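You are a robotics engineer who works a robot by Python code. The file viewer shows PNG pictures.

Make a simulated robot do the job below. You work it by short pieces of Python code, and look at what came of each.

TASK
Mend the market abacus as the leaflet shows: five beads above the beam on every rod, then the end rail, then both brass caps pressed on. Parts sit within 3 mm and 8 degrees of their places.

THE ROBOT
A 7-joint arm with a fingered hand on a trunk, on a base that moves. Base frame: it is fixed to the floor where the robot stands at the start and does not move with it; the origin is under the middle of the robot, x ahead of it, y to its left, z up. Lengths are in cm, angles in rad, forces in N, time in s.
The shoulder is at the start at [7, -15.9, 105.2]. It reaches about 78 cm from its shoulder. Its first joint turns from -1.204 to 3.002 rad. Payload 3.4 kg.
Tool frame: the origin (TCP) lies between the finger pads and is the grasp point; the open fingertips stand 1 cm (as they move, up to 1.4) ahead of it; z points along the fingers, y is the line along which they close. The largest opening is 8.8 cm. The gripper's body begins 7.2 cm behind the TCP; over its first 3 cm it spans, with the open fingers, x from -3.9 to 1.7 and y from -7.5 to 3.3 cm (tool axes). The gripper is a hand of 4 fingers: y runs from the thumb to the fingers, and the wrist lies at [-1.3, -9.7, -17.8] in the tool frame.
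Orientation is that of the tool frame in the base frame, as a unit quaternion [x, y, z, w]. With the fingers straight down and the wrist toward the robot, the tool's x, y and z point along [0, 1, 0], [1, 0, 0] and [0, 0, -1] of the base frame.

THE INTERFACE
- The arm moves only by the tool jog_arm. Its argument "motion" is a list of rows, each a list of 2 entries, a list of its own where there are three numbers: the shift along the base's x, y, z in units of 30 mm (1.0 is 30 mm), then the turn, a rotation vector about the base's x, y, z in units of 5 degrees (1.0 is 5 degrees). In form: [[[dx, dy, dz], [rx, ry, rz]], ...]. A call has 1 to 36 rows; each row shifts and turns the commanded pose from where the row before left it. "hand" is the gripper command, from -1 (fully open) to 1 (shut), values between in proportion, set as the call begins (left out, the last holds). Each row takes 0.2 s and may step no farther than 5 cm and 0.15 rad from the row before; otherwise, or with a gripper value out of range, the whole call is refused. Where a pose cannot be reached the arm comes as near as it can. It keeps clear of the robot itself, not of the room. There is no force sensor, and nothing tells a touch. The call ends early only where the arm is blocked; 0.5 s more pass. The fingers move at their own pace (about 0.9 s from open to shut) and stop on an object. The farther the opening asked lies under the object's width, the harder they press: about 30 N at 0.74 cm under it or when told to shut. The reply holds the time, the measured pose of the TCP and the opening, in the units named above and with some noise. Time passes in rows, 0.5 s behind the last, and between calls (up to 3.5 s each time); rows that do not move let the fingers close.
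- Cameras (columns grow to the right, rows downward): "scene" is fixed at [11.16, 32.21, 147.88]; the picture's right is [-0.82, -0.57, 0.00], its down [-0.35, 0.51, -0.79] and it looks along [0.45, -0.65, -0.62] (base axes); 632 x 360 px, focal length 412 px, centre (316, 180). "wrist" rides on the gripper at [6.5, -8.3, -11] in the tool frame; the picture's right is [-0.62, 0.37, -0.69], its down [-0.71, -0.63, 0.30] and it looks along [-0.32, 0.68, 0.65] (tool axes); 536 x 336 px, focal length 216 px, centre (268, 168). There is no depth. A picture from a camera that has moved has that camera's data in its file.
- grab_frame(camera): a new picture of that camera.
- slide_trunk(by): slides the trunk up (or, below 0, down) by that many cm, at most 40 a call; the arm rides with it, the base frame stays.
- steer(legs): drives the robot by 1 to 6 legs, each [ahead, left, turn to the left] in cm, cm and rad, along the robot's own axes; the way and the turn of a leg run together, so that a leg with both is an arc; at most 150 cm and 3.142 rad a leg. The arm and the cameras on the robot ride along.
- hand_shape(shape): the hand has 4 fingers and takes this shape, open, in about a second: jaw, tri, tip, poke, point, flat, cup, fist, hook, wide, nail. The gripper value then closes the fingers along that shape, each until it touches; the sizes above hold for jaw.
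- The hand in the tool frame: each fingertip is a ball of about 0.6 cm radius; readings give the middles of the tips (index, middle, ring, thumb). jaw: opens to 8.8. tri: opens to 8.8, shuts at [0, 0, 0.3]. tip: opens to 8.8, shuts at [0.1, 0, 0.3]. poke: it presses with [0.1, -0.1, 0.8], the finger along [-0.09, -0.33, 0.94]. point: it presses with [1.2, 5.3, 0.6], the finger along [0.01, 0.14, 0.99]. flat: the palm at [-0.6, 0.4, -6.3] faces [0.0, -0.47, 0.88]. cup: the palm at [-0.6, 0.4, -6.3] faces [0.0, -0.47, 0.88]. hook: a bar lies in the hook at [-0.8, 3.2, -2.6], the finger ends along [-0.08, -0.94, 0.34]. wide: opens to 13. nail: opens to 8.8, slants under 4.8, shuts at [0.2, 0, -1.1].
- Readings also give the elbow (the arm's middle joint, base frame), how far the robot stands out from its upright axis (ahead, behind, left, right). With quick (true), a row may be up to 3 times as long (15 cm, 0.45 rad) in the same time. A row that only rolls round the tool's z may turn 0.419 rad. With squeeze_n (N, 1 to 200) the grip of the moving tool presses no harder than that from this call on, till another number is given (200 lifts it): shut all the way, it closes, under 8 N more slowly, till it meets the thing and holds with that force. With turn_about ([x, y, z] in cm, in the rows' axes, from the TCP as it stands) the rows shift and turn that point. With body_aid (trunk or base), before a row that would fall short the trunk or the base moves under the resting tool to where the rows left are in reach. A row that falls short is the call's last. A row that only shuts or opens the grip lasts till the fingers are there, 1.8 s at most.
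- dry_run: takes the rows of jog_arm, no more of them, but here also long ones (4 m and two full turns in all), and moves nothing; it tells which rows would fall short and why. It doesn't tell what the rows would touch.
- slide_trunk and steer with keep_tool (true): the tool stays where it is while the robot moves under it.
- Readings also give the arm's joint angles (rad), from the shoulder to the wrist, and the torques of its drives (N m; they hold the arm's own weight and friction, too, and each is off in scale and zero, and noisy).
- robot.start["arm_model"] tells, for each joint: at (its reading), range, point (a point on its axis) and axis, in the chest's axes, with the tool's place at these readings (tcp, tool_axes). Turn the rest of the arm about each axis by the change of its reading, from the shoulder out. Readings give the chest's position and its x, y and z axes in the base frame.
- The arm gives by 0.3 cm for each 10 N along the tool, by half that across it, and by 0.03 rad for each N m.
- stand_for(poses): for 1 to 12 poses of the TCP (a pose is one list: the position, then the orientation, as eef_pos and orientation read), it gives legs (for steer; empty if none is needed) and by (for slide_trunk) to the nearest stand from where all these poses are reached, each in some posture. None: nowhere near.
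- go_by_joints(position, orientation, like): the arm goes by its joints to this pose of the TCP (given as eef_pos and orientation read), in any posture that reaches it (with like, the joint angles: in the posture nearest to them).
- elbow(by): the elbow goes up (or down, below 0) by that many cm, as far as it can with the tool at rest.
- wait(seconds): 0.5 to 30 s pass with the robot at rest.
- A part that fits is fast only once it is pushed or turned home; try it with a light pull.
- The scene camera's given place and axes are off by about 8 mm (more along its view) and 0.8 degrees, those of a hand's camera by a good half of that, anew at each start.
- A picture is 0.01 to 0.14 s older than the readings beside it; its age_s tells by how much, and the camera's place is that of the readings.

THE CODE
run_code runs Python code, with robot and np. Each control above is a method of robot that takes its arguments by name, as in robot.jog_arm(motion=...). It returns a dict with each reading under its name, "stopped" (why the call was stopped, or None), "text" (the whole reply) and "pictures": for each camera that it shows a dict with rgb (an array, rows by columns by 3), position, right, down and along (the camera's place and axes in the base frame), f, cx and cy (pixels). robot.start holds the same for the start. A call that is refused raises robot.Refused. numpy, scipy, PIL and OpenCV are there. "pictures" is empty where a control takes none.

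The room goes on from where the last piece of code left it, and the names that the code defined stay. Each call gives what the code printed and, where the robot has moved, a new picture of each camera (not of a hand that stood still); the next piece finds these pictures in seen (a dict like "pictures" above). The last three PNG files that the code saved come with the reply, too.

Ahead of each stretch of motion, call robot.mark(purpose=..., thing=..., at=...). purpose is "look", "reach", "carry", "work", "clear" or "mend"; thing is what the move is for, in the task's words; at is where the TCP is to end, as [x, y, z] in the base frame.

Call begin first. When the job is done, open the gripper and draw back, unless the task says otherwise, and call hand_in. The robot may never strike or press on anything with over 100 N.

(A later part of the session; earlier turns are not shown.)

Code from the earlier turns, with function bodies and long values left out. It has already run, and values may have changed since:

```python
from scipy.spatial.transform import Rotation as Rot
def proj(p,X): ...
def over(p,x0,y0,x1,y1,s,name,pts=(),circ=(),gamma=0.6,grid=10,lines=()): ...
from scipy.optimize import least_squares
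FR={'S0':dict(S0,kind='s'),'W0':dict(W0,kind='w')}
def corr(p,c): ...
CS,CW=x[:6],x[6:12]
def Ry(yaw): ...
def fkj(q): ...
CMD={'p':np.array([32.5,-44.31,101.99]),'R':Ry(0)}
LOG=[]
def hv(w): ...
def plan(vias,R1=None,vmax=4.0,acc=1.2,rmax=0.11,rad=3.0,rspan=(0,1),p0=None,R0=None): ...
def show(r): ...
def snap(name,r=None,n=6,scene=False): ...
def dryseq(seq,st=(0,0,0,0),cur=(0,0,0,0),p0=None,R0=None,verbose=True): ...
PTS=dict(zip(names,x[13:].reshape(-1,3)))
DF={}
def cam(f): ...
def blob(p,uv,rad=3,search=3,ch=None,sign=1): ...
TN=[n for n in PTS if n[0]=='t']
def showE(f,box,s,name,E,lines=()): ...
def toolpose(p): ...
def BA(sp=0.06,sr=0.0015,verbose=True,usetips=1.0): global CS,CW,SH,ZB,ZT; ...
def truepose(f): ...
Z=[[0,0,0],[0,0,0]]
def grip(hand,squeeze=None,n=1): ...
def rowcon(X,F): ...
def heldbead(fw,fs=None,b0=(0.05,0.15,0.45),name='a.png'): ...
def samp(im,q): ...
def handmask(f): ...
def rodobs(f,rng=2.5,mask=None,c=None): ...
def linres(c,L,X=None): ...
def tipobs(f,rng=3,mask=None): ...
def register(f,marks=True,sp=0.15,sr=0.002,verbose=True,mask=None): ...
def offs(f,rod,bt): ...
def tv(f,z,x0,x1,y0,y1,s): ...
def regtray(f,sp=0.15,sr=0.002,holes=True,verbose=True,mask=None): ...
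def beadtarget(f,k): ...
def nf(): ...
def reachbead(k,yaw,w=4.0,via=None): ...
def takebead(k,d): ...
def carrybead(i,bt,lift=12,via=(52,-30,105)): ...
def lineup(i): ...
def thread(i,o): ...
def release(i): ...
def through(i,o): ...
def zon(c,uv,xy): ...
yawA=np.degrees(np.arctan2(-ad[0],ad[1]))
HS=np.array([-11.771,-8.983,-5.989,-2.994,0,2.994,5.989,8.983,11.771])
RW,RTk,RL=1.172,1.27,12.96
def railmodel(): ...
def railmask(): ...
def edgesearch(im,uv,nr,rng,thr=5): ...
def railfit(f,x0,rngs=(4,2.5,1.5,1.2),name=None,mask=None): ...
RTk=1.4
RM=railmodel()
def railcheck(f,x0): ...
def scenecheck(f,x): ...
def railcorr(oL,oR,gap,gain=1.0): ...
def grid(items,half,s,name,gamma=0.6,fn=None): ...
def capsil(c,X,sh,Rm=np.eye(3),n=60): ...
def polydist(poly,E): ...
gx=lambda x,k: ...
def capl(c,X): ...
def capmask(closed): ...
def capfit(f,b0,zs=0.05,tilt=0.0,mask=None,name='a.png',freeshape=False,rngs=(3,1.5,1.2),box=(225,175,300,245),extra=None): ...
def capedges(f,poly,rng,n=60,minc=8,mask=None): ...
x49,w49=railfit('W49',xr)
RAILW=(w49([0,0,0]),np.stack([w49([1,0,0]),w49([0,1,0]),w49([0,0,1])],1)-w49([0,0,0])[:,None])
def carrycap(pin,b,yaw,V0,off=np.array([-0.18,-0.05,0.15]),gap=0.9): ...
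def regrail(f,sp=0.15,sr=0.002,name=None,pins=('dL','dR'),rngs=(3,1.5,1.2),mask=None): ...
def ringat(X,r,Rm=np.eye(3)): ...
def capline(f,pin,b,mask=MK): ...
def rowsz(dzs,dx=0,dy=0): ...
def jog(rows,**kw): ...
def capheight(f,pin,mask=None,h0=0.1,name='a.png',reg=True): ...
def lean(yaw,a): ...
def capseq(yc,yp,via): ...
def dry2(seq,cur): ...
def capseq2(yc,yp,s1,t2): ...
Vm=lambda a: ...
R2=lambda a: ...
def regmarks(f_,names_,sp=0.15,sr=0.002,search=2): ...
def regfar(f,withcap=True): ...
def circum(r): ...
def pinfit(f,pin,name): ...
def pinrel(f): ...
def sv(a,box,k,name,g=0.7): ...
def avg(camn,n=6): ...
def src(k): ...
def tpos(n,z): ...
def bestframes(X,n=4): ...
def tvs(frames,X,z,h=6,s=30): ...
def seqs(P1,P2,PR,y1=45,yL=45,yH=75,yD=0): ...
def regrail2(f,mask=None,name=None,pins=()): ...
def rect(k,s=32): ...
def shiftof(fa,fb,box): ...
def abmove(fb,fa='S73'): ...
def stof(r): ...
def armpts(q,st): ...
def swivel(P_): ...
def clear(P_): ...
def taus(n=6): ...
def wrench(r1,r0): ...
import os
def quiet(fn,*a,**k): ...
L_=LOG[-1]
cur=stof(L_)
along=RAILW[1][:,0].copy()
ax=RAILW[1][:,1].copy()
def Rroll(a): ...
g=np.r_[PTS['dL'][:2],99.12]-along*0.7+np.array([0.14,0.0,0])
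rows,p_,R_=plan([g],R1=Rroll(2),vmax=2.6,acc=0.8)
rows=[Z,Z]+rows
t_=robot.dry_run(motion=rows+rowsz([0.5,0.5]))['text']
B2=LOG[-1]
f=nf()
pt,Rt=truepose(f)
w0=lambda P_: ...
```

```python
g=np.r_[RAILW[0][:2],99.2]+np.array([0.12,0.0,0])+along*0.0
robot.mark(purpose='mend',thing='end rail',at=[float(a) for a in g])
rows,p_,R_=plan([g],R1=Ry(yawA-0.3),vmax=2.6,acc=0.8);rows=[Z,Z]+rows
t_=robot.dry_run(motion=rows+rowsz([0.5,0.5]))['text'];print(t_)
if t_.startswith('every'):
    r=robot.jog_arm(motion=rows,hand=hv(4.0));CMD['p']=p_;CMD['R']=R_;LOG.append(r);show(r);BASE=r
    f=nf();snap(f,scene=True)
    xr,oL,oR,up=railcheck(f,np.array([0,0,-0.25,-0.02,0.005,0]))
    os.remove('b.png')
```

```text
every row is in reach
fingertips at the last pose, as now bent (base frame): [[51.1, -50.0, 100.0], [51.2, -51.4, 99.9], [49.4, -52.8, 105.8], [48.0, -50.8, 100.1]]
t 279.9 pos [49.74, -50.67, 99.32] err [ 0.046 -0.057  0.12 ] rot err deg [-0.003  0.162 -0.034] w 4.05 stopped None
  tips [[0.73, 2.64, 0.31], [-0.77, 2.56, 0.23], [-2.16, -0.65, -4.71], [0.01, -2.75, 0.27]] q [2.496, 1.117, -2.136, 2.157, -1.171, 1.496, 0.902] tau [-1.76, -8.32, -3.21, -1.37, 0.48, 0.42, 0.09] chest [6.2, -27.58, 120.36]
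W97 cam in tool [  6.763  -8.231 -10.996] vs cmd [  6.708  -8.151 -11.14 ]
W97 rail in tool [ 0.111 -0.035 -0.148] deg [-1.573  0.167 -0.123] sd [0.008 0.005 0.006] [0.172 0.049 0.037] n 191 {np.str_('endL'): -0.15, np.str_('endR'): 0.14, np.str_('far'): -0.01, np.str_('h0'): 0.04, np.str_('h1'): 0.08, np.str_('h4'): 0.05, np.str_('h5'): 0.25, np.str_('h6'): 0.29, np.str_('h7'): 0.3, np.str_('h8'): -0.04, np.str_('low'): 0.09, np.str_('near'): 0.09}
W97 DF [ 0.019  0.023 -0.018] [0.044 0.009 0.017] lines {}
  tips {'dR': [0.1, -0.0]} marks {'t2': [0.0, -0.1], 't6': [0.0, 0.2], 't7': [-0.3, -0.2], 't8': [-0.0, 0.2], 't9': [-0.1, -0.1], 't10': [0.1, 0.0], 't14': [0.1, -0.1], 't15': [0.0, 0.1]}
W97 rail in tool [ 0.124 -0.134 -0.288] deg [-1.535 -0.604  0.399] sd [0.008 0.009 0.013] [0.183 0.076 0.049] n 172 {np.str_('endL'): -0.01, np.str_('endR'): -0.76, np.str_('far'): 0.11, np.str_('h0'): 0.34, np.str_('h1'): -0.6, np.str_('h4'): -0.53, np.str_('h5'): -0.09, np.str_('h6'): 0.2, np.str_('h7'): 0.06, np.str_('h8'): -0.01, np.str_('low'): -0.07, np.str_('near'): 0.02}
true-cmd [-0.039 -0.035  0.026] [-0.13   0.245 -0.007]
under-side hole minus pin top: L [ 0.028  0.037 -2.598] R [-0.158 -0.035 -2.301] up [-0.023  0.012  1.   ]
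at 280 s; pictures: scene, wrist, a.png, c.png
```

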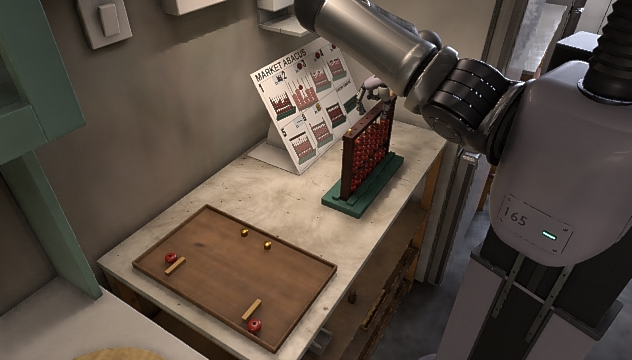

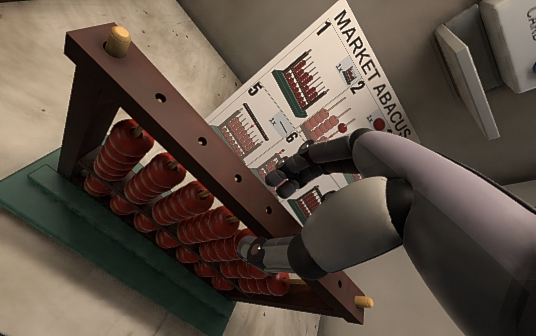

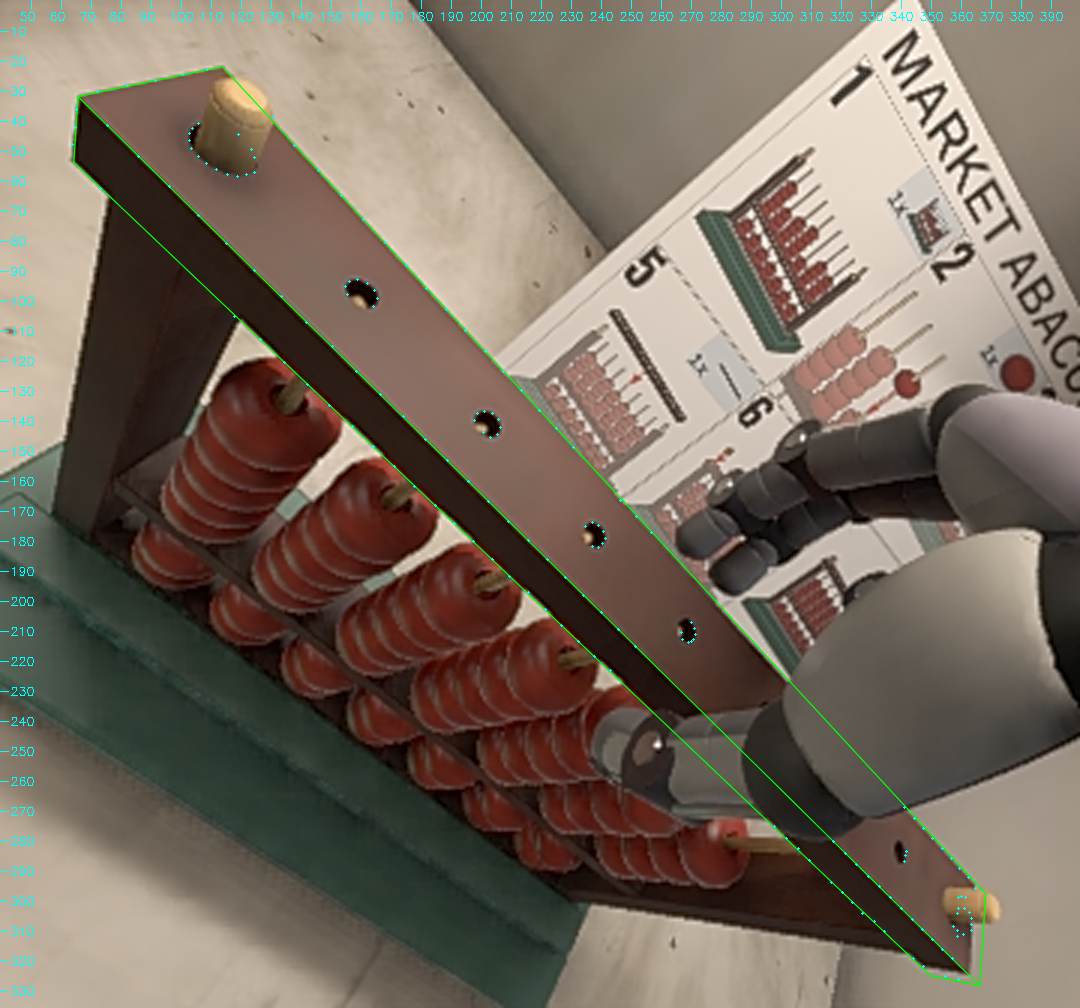

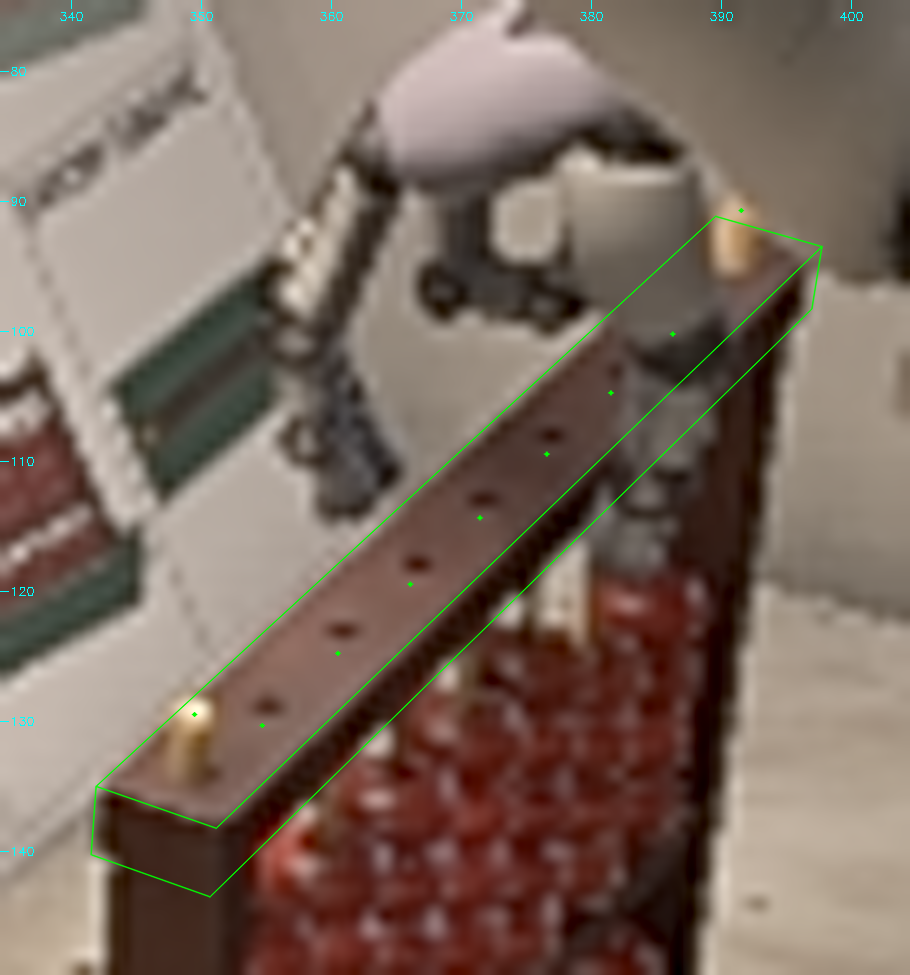

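```python
def pintop(f,pin='dL',R_=None):
    c=cam(f);uv=proj(c,PTS[pin]);z=(PTS[pin]-c['position'])@c['along'];R_=R_ or int(0.55*c['f']/z)+2
    u,v=int(round(uv[0])),int(round(uv[1]));im=np.asarray(FR[f]['rgb'],float)[v-R_:v+R_+1,u-R_:u+R_+1]
    g=im[...,0]-0.75*im[...,2];hi=np.percentile(g,97);w=np.clip((g-0.8*hi)/(0.15*hi),0,1)
    Yg,Xg=np.mgrid[v-R_:v+R_+1,u-R_:u+R_+1];return np.array([(w*Xg).sum(),(w*Yg).sum()])/w.sum(),w.sum()
def railfit2(f,x0,rngs=(2.5,1.5,1.2,1.2),name=None):
    c=cam(f);pt,Rt=truepose(f);im=np.asarray(FR[f]['rgb'],float);x=np.array(x0,float)
    m=np.maximum(railmask(),capmask([(232,228),(290,225),(310,278),(262,278),(232,255)]))
    Wd=lambda x,P_:pt+(P_@Rot.from_rotvec(x[3:]).as_matrix().T+x[:3])@Rt.T
    keep=~np.isin(RM[2],['h0','h8']);P3,T3,lab=RM[0][keep],RM[1][keep],RM[2][keep]
    for it,rng in enumerate(rngs):
        uv=proj(c,Wd(x,P3));t=proj(c,Wd(x,P3+0.01*T3))-uv;t/=np.linalg.norm(t,axis=1)[:,None];nr=np.stack([-t[:,1],t[:,0]],1)
        ins=(uv[:,0]>3)&(uv[:,0]<532)&(uv[:,1]>3)&(uv[:,1]<332);ins&=m[np.clip(uv[:,1],0,335).astype(int),np.clip(uv[:,0],0,535).astype(int)]==0
        E,ok=edgesearch(im,uv,nr,rng);ok&=ins
        if it==0: ok&=~np.char.startswith(lab,'h')
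        s=least_squares(lambda x:np.r_[((proj(c,Wd(x,P3[ok]))-E[ok])*nr[ok]).sum(1)/0.3,(x[3]+0.02)/0.01],x,loss='cauchy' if it else 'soft_l1');x=s.x
    if name:
        Ls=[Wd(x,np.array(q,float)) for q in ([(RL,RW,0),(-RL,RW,0),(-RL,-RW,0),(RL,-RW,0),(RL,RW,0)],[(RL,-RW,0),(RL,-RW,RTk),(-RL,-RW,RTk),(-RL,-RW,0)])]
        showE(f,(40,0,400,336),3,name,[E[ok]],Ls)
    return x,(lambda P_:Wd(x,np.array(P_,float))),int(ok.sum()),float(np.median(np.abs(s.fun))*0.3)
def marksof(f,m=None):
    c=cam(f);M={};m=handmask(f) if m is None else m
    for n in TN:
        if n in('t19','t20','t21','t16','t18','t13') or (PTS[n]-c['position'])@c['along']<3: continue
        uv=proj(c,PTS[n])
        if not(8<uv[0]<527 and 8<uv[1]<327) or m[int(uv[1]),int(uv[0])]: continue
        b=blob(FR[f],uv,3,2)
        if b is not None and b[1]>12 and b[2]<0.2*b[1] and np.linalg.norm(b[0]-uv)<2.5: M[n]=b[0]
    return M
for k in ['W47','W48','W49','W88','W89','W90','W91','W92','W93','W94','W97']:
    q,n_=pintop(k);q2,n2=pintop(k,'dR');print(k,'L',(q-proj(cam(k),PTS['dL'])).round(2),round(n_),'R',(q2-proj(cam(k),PTS['dR'])).round(2),round(n2))
```

```text
W47 L [ 0.28 -0.68] 80 R [-0.71 -1.05] 20
W48 L [ 0.14 -1.  ] 93 R [-2.48 -2.15] 39
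W49 L [ 0.16 -0.72] 97 R [-2.12 -1.84] 35
W88 L [ 0.15 -0.77] 83 R [-2.13 -1.83] 36
W89 L [ 0.3  -0.75] 83 R [-2.56 -2.26] 37
W90 L [ 0.57 -0.96] 76 R [ 2.1 -0.7] 172
W91 L [ 2.28 -0.59] 69 R [ 1.98 -0.89] 159
W92 L [-0.04 -0.18] 85 R [-2.18 -1.87] 32
W93 L [-0.   -0.73] 85 R [-0.95 -1.75] 26
W94 L [0.97 0.28] 83 R [-1.73 -2.05] 25
W97 L [ 0.49 -0.76] 86 R [-2.24 -2.54] 34
at 280 s; pictures: none, as the robot has not moved
```

```python
def railplay(f,x0,name=None,usepin=True,verbose=True):
    M=marksof(f);base=corr(FR[f],CW);q=None
    if usepin: q=pintop(f)[0]-np.array([0.25,-0.75])
    def fn(d):
        c=corr(base,d);r=[d[:3]/0.15,d[3:]/0.002]+[(proj(c,PTS[n])-uv)/0.2 for n,uv in M.items()]
        if q is not None: r.append((proj(c,PTS['dL'])-q)/0.2)
        return np.concatenate(r)
    s=least_squares(fn,DF.get(f,np.zeros(6)),loss='soft_l1',x_scale=[.1]*3+[.002]*3);DF[f]=s.x
    x,w_,n_,e_=railfit2(f,x0,name=name);pt,Rt=truepose(f)
    oL=w_([HS[8],0,0.7])-PTS['dL'];oR=w_([HS[0],0,0.7])-PTS['dR'];oL[2]+=1.85;oR[2]+=1.88;oR[1]+=0.065
    cp,cR=FR[f]['cmd']
    if verbose: print(f,'tool',x[:3].round(2),np.degrees(x[3:]).round(2),'| L',oL.round(3),'R',oR.round(3),'| true-cmd',(pt-cp).round(2),np.degrees(Rot.from_matrix(Rt@cR.T).as_rotvec()).round(2),n_,round(e_,2),len(M))
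    return x,oL,oR
X0={'W47':[-.05,-.12,-.25,-.011,.017,-.01],'W48':[-.05,-.14,-.29,-.02,.017,-.009],'W49':x49,'W88':[0,.05,-.18,-.02,0,.004],'W89':[-.02,.02,-.21,-.02,0,.004],'W90':[.09,.01,-.17,-.013,-.086,.004],'W91':[.19,-.01,-.18,-.024,-.161,0],'W92':[.04,-.03,-.19,-.023,.004,.006],'W93':[.08,-.02,-.2,-.024,-.028,-.005],'W94':[-.11,-.035,-.18,-.01,-.062,.002],'W97':[.11,-.035,-.148,-.027,.003,-.002]}
for k,x0_ in X0.items(): xr,oL,oR=railplay(k,x0_,name='a.png' if k=='W97' else None,usepin=k not in('W91',))
```

```text
W47 tool [-0.05 -0.12 -0.26] [-0.65  0.97 -0.55] | L [0.079 0.019 1.128] R [0.091 0.019 1.1  ] | true-cmd [-0.16  0.05  0.15] [-0.1   0.08 -0.  ] 169 0.1 8
W48 tool [-0.04 -0.14 -0.3 ] [-1.34  0.91 -0.49] | L [-0.027 -0.02  -0.007] R [-0.021 -0.021  0.012] | true-cmd [-0.22  0.01  0.45] [-0.15  0.    0.04] 156 0.1 8
W49 tool [-0.01 -0.12 -0.6 ] [-1.32  0.86 -0.51] | L [-0.025 -0.023 -0.008] R [-0.008 -0.024  0.006] | true-cmd [-0.24 -0.03  0.15] [-0.09  0.09  0.04] 161 0.1 7
W88 tool [ 0.01  0.05 -0.18] [-1.67  0.02  0.29] | L [-0.017 -0.025 -0.017] R [ 0.005 -0.025  0.028] | true-cmd [-0.15 -0.05  0.12] [-0.07  0.24  0.09] 162 0.1 8
W89 tool [-0.02  0.01 -0.21] [-1.07  0.03  0.29] | L [-0.017 -0.04   0.001] R [ 0.018 -0.039  0.032] | true-cmd [-0.1  -0.04  0.09] [-0.04  0.22  0.11] 160 0.09 8
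W90 tool [ 0.09  0.01 -0.17] [-0.79 -4.95  0.26] | L [-0.022  0.021  0.237] R [-0.002  0.109  2.297] | true-cmd [-0.11  0.02  0.03] [-0.01  0.21  0.08] 168 0.1 8
W91 tool [ 0.19 -0.02 -0.18] [-1.44 -9.24  0.01] | L [ 0.004 -0.027  0.262] R [0.087 0.057 2.259] | true-cmd [-0.03 -0.09  0.  ] [-0.56  0.3  -0.05] 171 0.1 10
W92 tool [ 0.04 -0.04 -0.2 ] [-1.34  0.19  0.38] | L [-0.019 -0.04   0.066] R [-0.007 -0.041  0.102] | true-cmd [-0.05 -0.03  0.18] [-0.2  -0.06  0.15] 163 0.1 8
W93 tool [ 0.09 -0.02 -0.2 ] [-1.37 -1.58 -0.3 ] | L [-0.02  -0.025  0.161] R [ 0.122 -0.008  0.941] | true-cmd [-0.04 -0.13  0.04] [-0.26  0.35 -0.2 ] 168 0.1 8
W94 tool [-0.11 -0.03 -0.18] [-0.59 -3.59  0.1 ] | L [ 0.086 -0.01   0.158] R [0.095 0.001 0.933] | true-cmd [-0.11  0.08  0.06] [-0.23  0.38  0.13] 170 0.1 8
W97 tool [ 0.12 -0.04 -0.15] [-1.58  0.12 -0.09] | L [-0.01   0.046 -0.031] R [0.008 0.045 0.006] | true-cmd [-0.05 -0.04  0.03] [-0.14  0.23 -0.  ] 154 0.1 8
at 280 s; pictures: a.png
```

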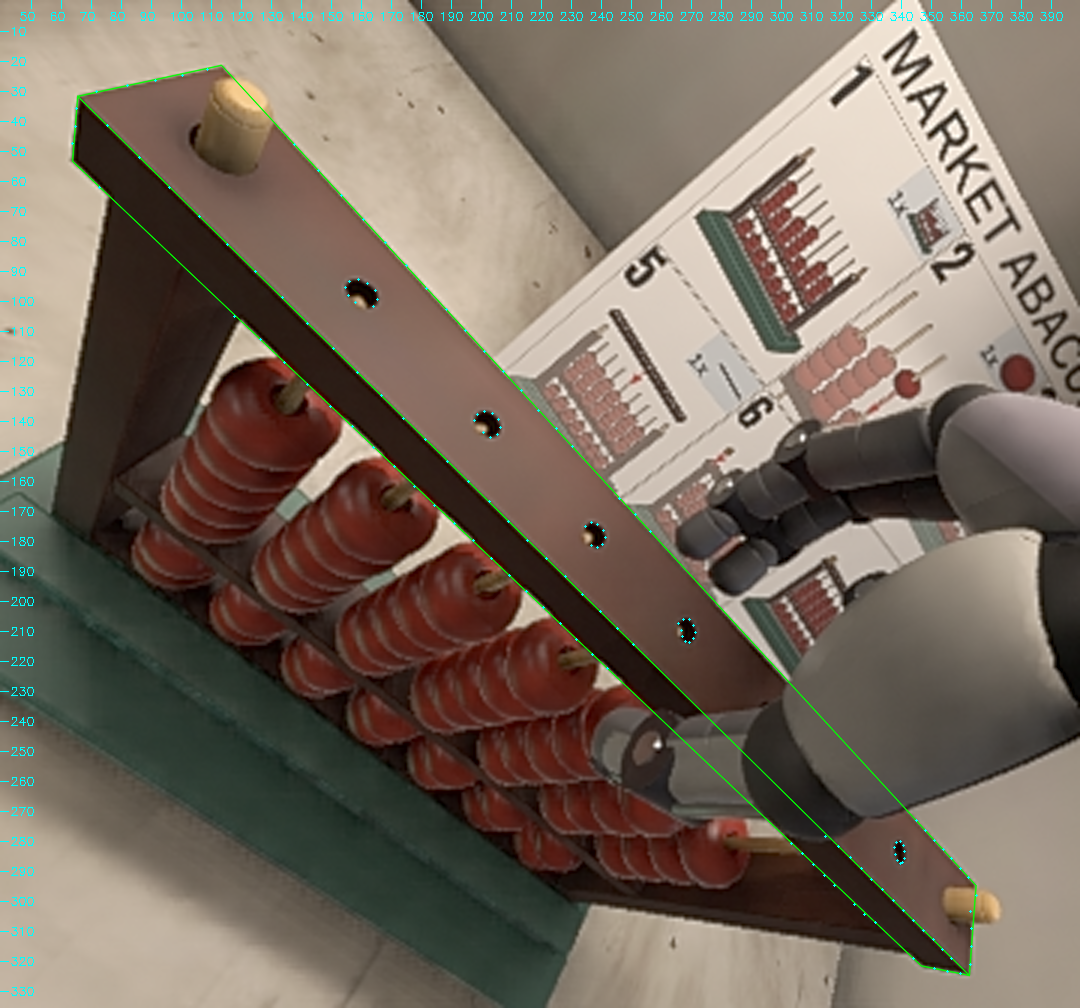

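```python
def nudge(d,rvdeg=(0,0,0),n=2,pre=0,post=0,**kw):
    d=np.array(d,float);rv=np.array(rvdeg,float);w_=np.sin(np.pi*(np.arange(n)+0.5)/n);w_/=w_.sum()
    rows=[Z]*pre+[[[float(a) for a in d*k/3],[float(a) for a in rv*k/5]] for k in w_]+[Z]*post
    r=robot.jog_arm(motion=rows,**kw);CMD['p']=CMD['p']+d;CMD['R']=Rot.from_rotvec(np.radians(rv)).as_matrix()@CMD['R'];LOG.append(r);show(r);return r
nudge([0.08,0.12,-0.03],(0,0,-0.2),n=1,post=4,hand=1,squeeze_n=18)
f=nf();snap(f);DF[f]=DF['W97'].copy();xr,oL,oR=railplay(f,[0,-0.12,-0.18,-0.02,0,-0.005],name='a.png');wrench(LOG[-1],BASE)
```

```text
t 281.6 pos [49.79, -50.6, 99.23] err [ 0.016 -0.107  0.06 ] rot err deg [-0.086  0.242  0.166] w 1.93 stopped None
  tips [[0.7, 1.55, 0.29], [-0.74, 1.56, 0.28], [-2.1, -0.58, -5.01], [-0.01, -1.65, 0.18]] q [2.496, 1.114, -2.131, 2.159, -1.169, 1.491, 0.899] tau [-2.27, -8.67, -3.05, -1.17, 0.48, 0.4, 0.04] chest [6.2, -27.57, 120.36]
W98 cam in tool [  6.688  -8.259 -11.084] vs cmd [  6.571  -8.219 -11.17 ]
W98 tool [-0.03  0.01 -0.26] [-0.49  0.21 -0.07] | L [ 0.08  -0.002  0.015] R [ 0.081 -0.003  0.03 ] | true-cmd [-0.09 -0.06 -0.01] [-0.18  0.19  0.17] 166 0.1 8
force by the hand [-0.1 -0.2 -0.1] sd [0.7 0.4 1.2] res [-0.7 -0.6  0.5  0.5 -0.   0.2 -1.1]
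at 282 s; pictures: scene, wrist, a.png
```

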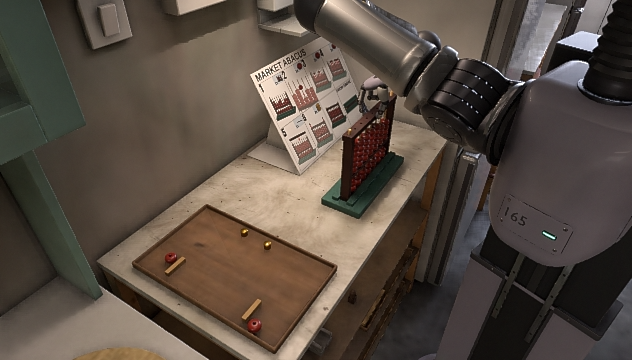

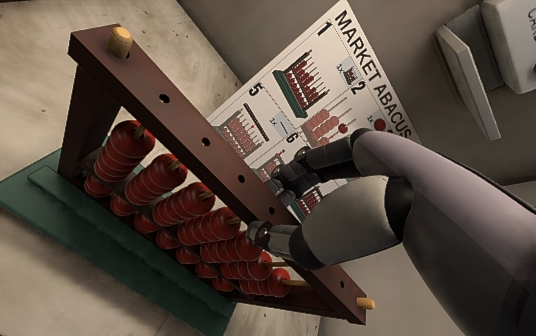

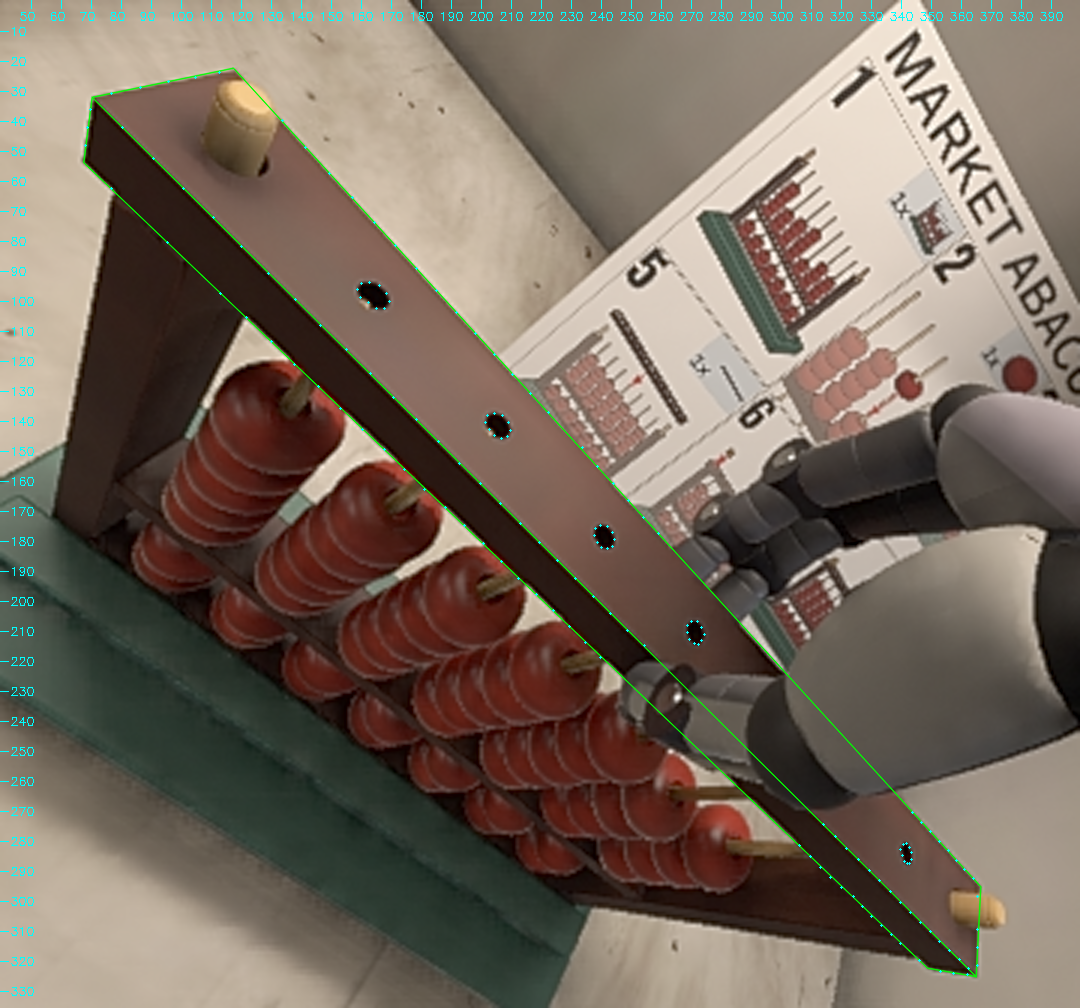

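```python
nudge([-0.08,0.0,0.0],(0,0,0.08),n=1) if False else None
rows=[[[-0.08/3,0,0.03/3],[0,0,0.08/5]]]+rowsz([0.1,0.15,0.12])
r=robot.jog_arm(motion=rows);CMD['p']=CMD['p']+[-0.08,0,0.4];CMD['R']=Rot.from_rotvec([0,0,np.radians(0.08)]).as_matrix()@CMD['R'];LOG.append(r);show(r)
f0=f;f=nf();snap(f);DF[f]=DF[f0].copy();xr,oL,oR=railplay(f,xr,name='a.png');wrench(LOG[-1],BASE)
```

```text
t 282.8 pos [49.75, -50.59, 99.54] err [ 0.056 -0.097 -0.03 ] rot err deg [-0.248  0.238  0.166] w 1.85 stopped None
  tips [[0.65, 1.46, 0.32], [-0.74, 1.56, 0.28], [-2.1, -0.34, -5.45], [-0.01, -1.65, 0.18]] q [2.491, 1.108, -2.138, 2.162, -1.176, 1.499, 0.904] tau [-3.07, -8.36, -3.16, -1.22, 0.3, 0.38, 0.11] chest [6.22, -27.57, 120.36]
W99 cam in tool [  6.54   -8.296 -11.081] vs cmd [  6.463  -8.215 -11.06 ]
W99 tool [-0.03  0.   -0.25] [-0.66 -0.23  0.11] | L [ 0.062 -0.019  0.277] R [ 0.006 -0.022  0.476] | true-cmd [-0.06 -0.07 -0.04] [-0.19  0.15  0.13] 169 0.1 8
force by the hand [-1.2  0.3  0.7] sd [0.7 0.4 1.2] res [-1.7 -0.3  0.6 -0.5 -0.2 -0.2  0.4]
at 283 s; pictures: scene, wrist, a.png
```

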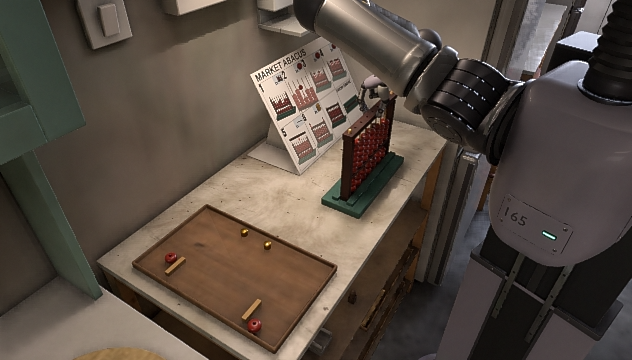

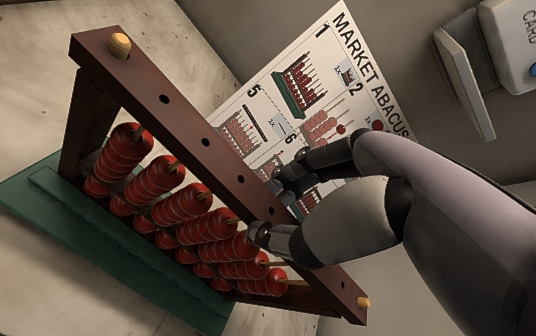

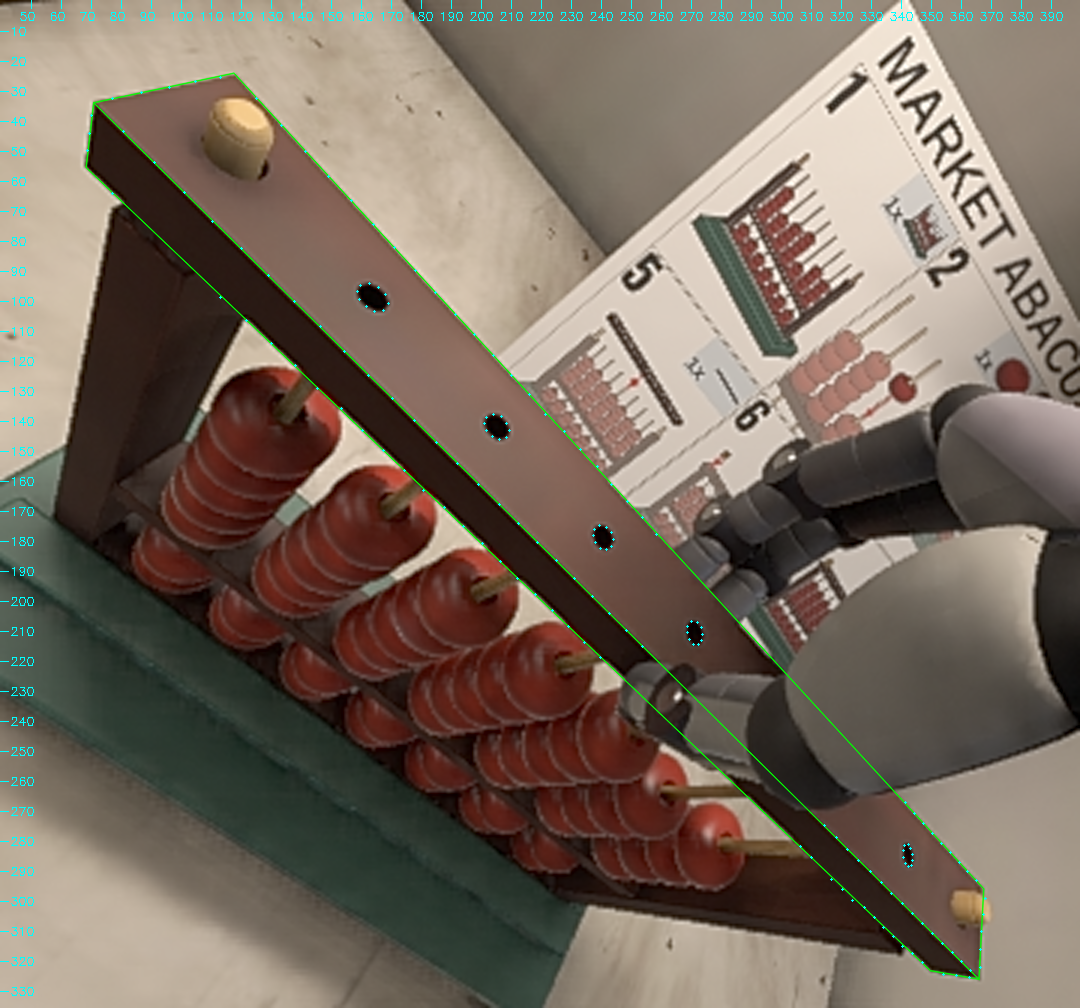

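```python
def railstep(dz,gain=1.0,tgtL=(0.03,0.008),tgtR=(0.045,0.008),maxroll=1.0):
    global f,xr,oL,oR
    eL=np.array(tgtL)-oL[:2];eR=np.array(tgtR)-oR[:2];d=np.r_[(eL+eR)/2*gain,dz]
    yaw=np.degrees(-(eL[0]-eR[0])/23.5)*gain;roll=np.clip(np.degrees((oR[2]-oL[2])/23.5),-maxroll,maxroll)
    n=max(2,int(np.ceil(abs(dz)/0.22)));w_=np.sin(np.pi*(np.arange(n)+0.5)/n);w_/=w_.sum();u_=np.zeros(n);u_[0]=0.7;u_[1]=0.3
    rv=ax*roll+np.array([0,0,yaw]);print('step',d.round(3),'yaw',round(yaw,2),'roll',round(roll,2))
    rows=[[[float(d[0]*u/3),float(d[1]*u/3),float(dz*k/3)],[float(a) for a in (ax*roll*k+np.array([0,0,yaw*u]))/5]] for u,k in zip(u_,w_)]
    r=robot.jog_arm(motion=rows);CMD['p']=CMD['p']+d;CMD['R']=Rot.from_rotvec(np.radians(rv)).as_matrix()@CMD['R'];LOG.append(r);show(r)
    f0=f;f=nf();snap(f);DF[f]=DF[f0].copy()
    lift=(oL[2]+oR[2])/2+dz
    xr,oL,oR=railplay(f,xr,name='a.png',usepin=lift<1.1 or lift>3.2);wrench(LOG[-1],BASE)
railstep(0.65,1.15)
```

```text
step [0.004 0.032 0.65 ] yaw 0.2 roll 0.48
t 283.9 pos [49.73, -50.66, 100.27] err [ 0.033 -0.199  0.05 ] rot err deg [-0.57   0.22  -0.194] w 1.86 stopped None
  tips [[0.65, 1.46, 0.32], [-0.74, 1.56, 0.28], [-2.1, -0.34, -5.45], [-0.01, -1.65, 0.18]] q [2.48, 1.098, -2.152, 2.162, -1.192, 1.511, 0.922] tau [-3.06, -9.42, -3.26, -1.43, 0.47, 0.29, 0.1] chest [6.22, -27.57, 120.36]
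W100 cam in tool [  6.629  -8.341 -11.063] vs cmd [  6.565  -8.247 -11.085]
W100 tool [-0.05  0.   -0.24] [-0.67  2.69  0.19] | L [ 0.077 -0.015  1.504] R [-0.046  0.003  0.47 ] | true-cmd [-0.08 -0.11 -0.08] [-0.58  0.07 -0.15] 164 0.08 5
force by the hand [-0.6 -0.5  0.7] sd [0.7 0.4 1.2] res [-1.5 -1.7  0.8 -0.3 -0.3 -0.6  0.6]
at 284 s; pictures: scene, wrist, a.png
```

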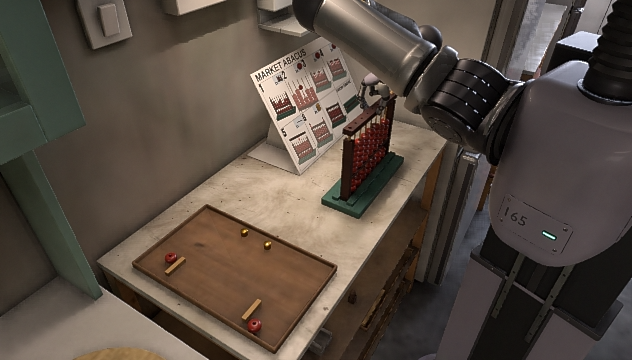

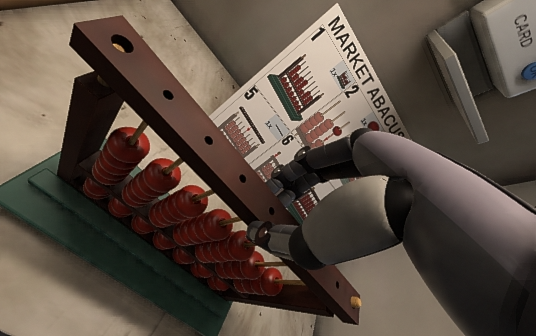

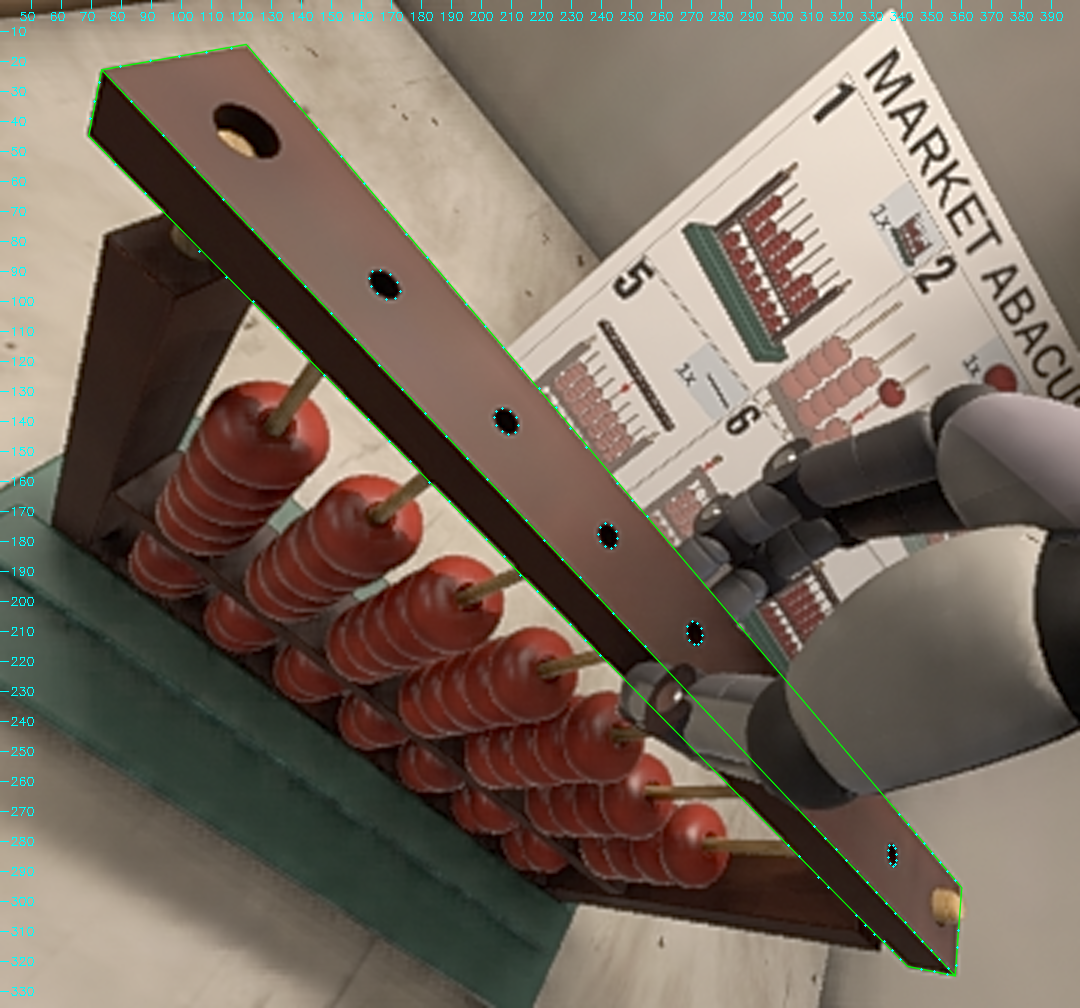

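```python
def railmove(d,yaw,roll,n=4,usepin=False):
    global f,xr,oL,oR
    d=np.array(d,float);w_=np.sin(np.pi*(np.arange(n)+0.5)/n);w_/=w_.sum()
    rows=[[[float(d[0]/3),float(d[1]/3),0],[0,0,float(yaw/5)]]] if (abs(yaw)>0 or np.abs(d[:2]).max()>0) else []
    rows+=[[[0,0,float(d[2]*k/3)],[float(a) for a in ax*roll*k/5]] for k in w_]
    r=robot.jog_arm(motion=rows);CMD['p']=CMD['p']+d;CMD['R']=Rot.from_rotvec(np.radians(ax*roll)).as_matrix()@Rot.from_rotvec([0,0,np.radians(yaw)]).as_matrix()@CMD['R'];LOG.append(r);show(r)
    f0=f;f=nf();snap(f);DF[f]=DF[f0].copy();x0_=xr.copy()
    best=None
    for dr in (0,-0.02,-0.04,0.02,0.04):
        x1=xr.copy();x1[4]+=dr;x_,w2,n_,e_=railfit2(f,x1);sc=n_-300*e_
        if best is None or sc>best[0]: best=(sc,x_)
    xr,oL,oR=railplay(f,best[1],name='a.png',usepin=usepin);wrench(LOG[-1],BASE)
railmove([0.02,0.04,0.1],0.42,-2.6)
```

```text
t 285.2 pos [49.8, -50.73, 100.36] err [ 0.083 -0.309  0.04 ] rot err deg [ 0.166  0.198 -0.132] w 1.88 stopped None
  tips [[0.65, 1.46, 0.32], [-0.72, 1.49, 0.28], [-2.12, -0.33, -5.6], [-0.01, -1.65, 0.18]] q [2.498, 1.068, -2.152, 2.183, -1.189, 1.47, 0.887] tau [-1.63, -9.69, -2.88, -1.24, 0.53, 0.29, 0.01] chest [6.2, -27.57, 120.31]
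W101 cam in tool [  6.904  -8.31  -11.09 ] vs cmd [  6.574  -8.19  -11.167]
W101 tool [-0.03 -0.01 -0.25] [-0.78  0.7   0.16] | L [0.011 0.018 0.913] R [0.08  0.027 1.501] | true-cmd [-0.06 -0.1   0.03] [ 0.05  0.26 -0.14] 167 0.1 7
force by the hand [ 0.5 -0.6 -1.1] sd [0.7 0.4 1.2] res [ 0.  -2.3  0.5  0.6 -0.2 -0.  -1.4]
at 285 s; pictures: scene, wrist, a.png
```

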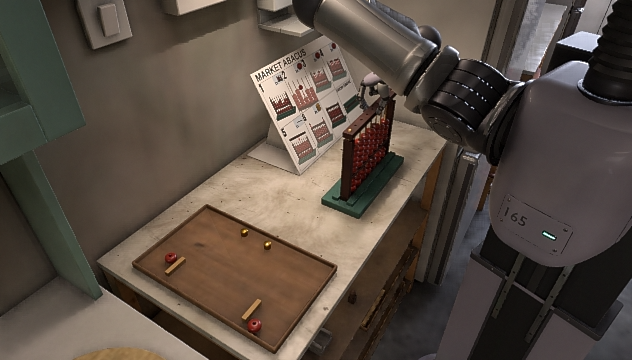

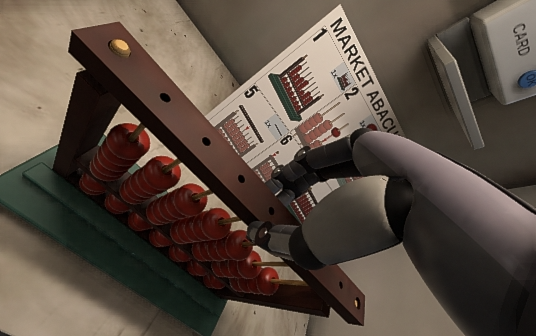

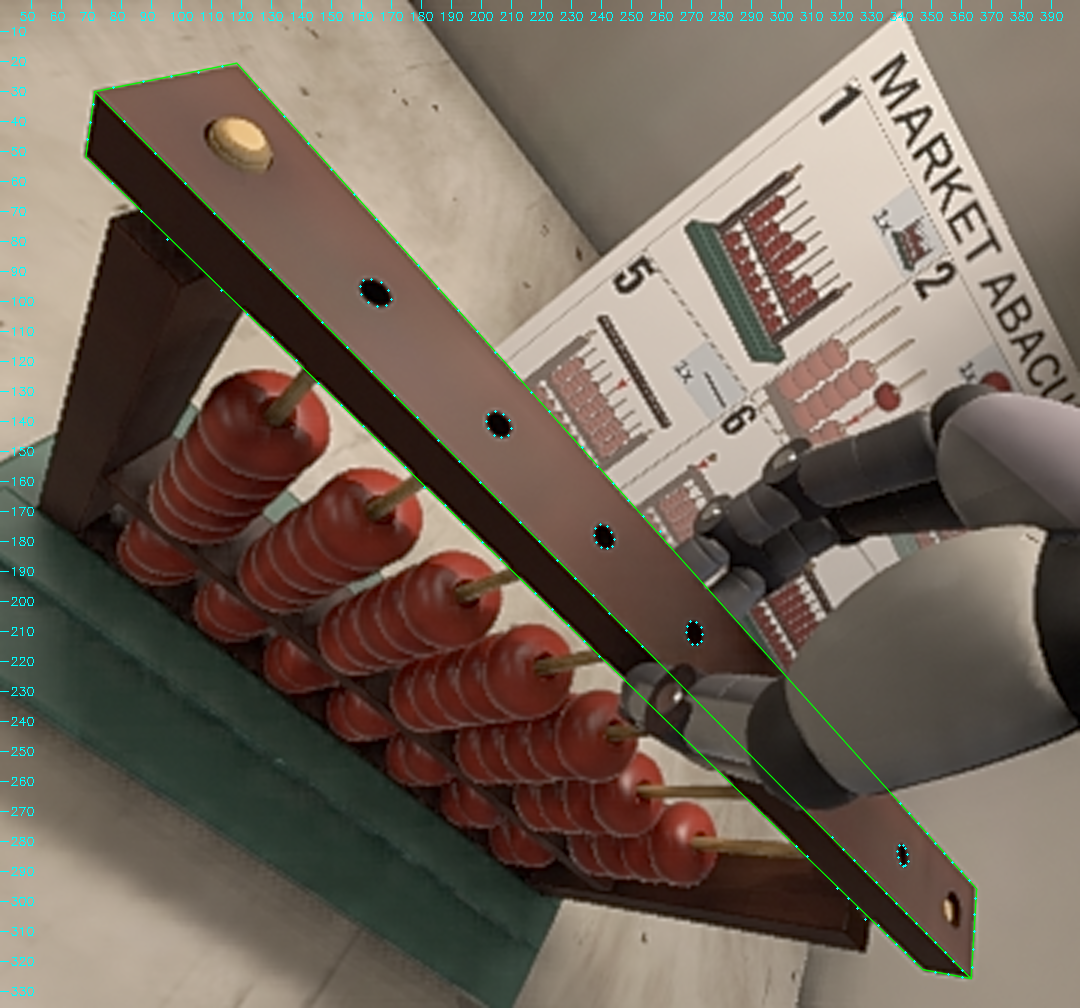

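```python
railmove([-0.005,-0.01,0.85],-0.08,1.3,n=4)
```

```text
t 286.4 pos [49.76, -50.69, 101.43] err [ 0.048 -0.259  0.26 ] rot err deg [-0.564  0.075 -0.05 ] w 1.88 stopped None
  tips [[0.65, 1.46, 0.32], [-0.72, 1.49, 0.28], [-2.12, -0.33, -5.6], [-0.01, -1.65, 0.18]] q [2.492, 1.063, -2.178, 2.176, -1.213, 1.497, 0.913] tau [-2.44, -8.56, -3.28, -1.62, 0.34, 0.45, 0.09] chest [6.21, -27.58, 120.32]
W102 cam in tool [  6.702  -8.236 -10.948] vs cmd [  6.55   -8.176 -11.153]
W102 tool [-0.03 -0.01 -0.25] [-0.82  0.88  0.19] | L [ 0.041 -0.033  1.949] R [ 0.129 -0.029  2.169] | true-cmd [-0.02 -0.15  0.04] [-0.52  0.05  0.02] 169 0.1 8
force by the hand [-0.8  0.4  0.7] sd [0.7 0.4 1.2] res [-0.8 -0.3  0.2 -1.1 -0.4 -0.  -0.2]
at 286 s; pictures: scene, wrist, a.png
```

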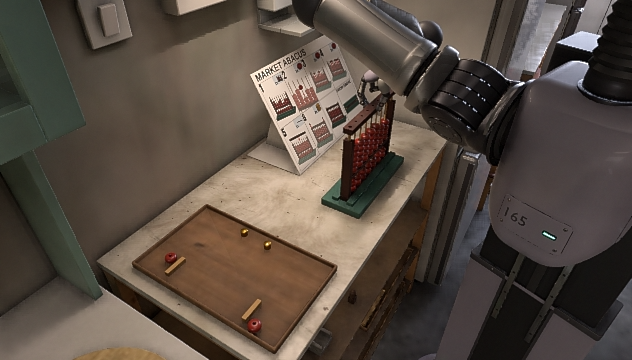

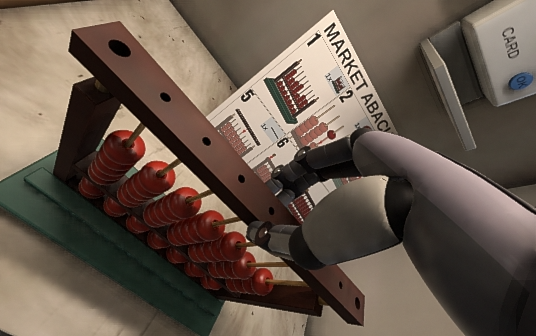

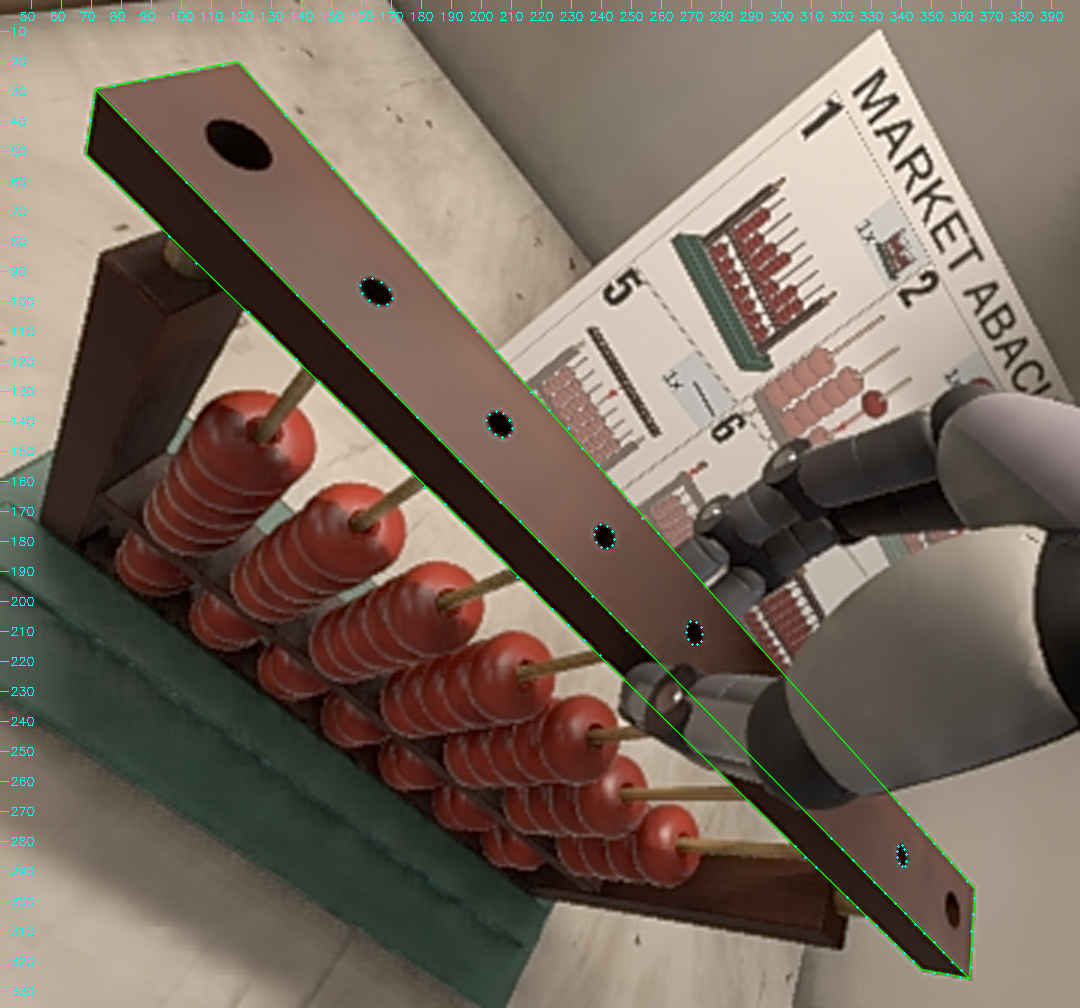

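```python
railmove([-0.04,0.03,1.7],0,0.3,n=5)
```

```text
t 288.1 pos [49.75, -50.51, 102.95] err [ 0.078 -0.109  0.08 ] rot err deg [-0.223  0.402 -0.051] w 1.88 stopped None
  tips [[0.65, 1.46, 0.32], [-0.72, 1.49, 0.28], [-2.12, -0.33, -5.6], [-0.01, -1.65, 0.18]] q [2.471, 1.042, -2.213, 2.175, -1.257, 1.531, 0.955] tau [-2.45, -9.39, -3.23, -1.14, 0.39, 0.42, 0.07] chest [6.21, -27.57, 120.32]
W103 cam in tool [  6.727  -8.361 -11.094] vs cmd [  6.659  -8.203 -11.209]
W103 tool [-0.03 -0.01 -0.25] [-0.84  0.52  0.21] | L [-0.057  0.077  3.643] R [0.02  0.08  3.832] | true-cmd [-0.08 -0.07  0.02] [-0.41  0.39  0.02] 172 0.1 7
force by the hand [-0.8  0.2  0.9] sd [0.7 0.4 1.2] res [-0.8 -1.5  0.6  0.2 -0.2 -0.1 -0.6]
at 288 s; pictures: scene, wrist, a.png
```

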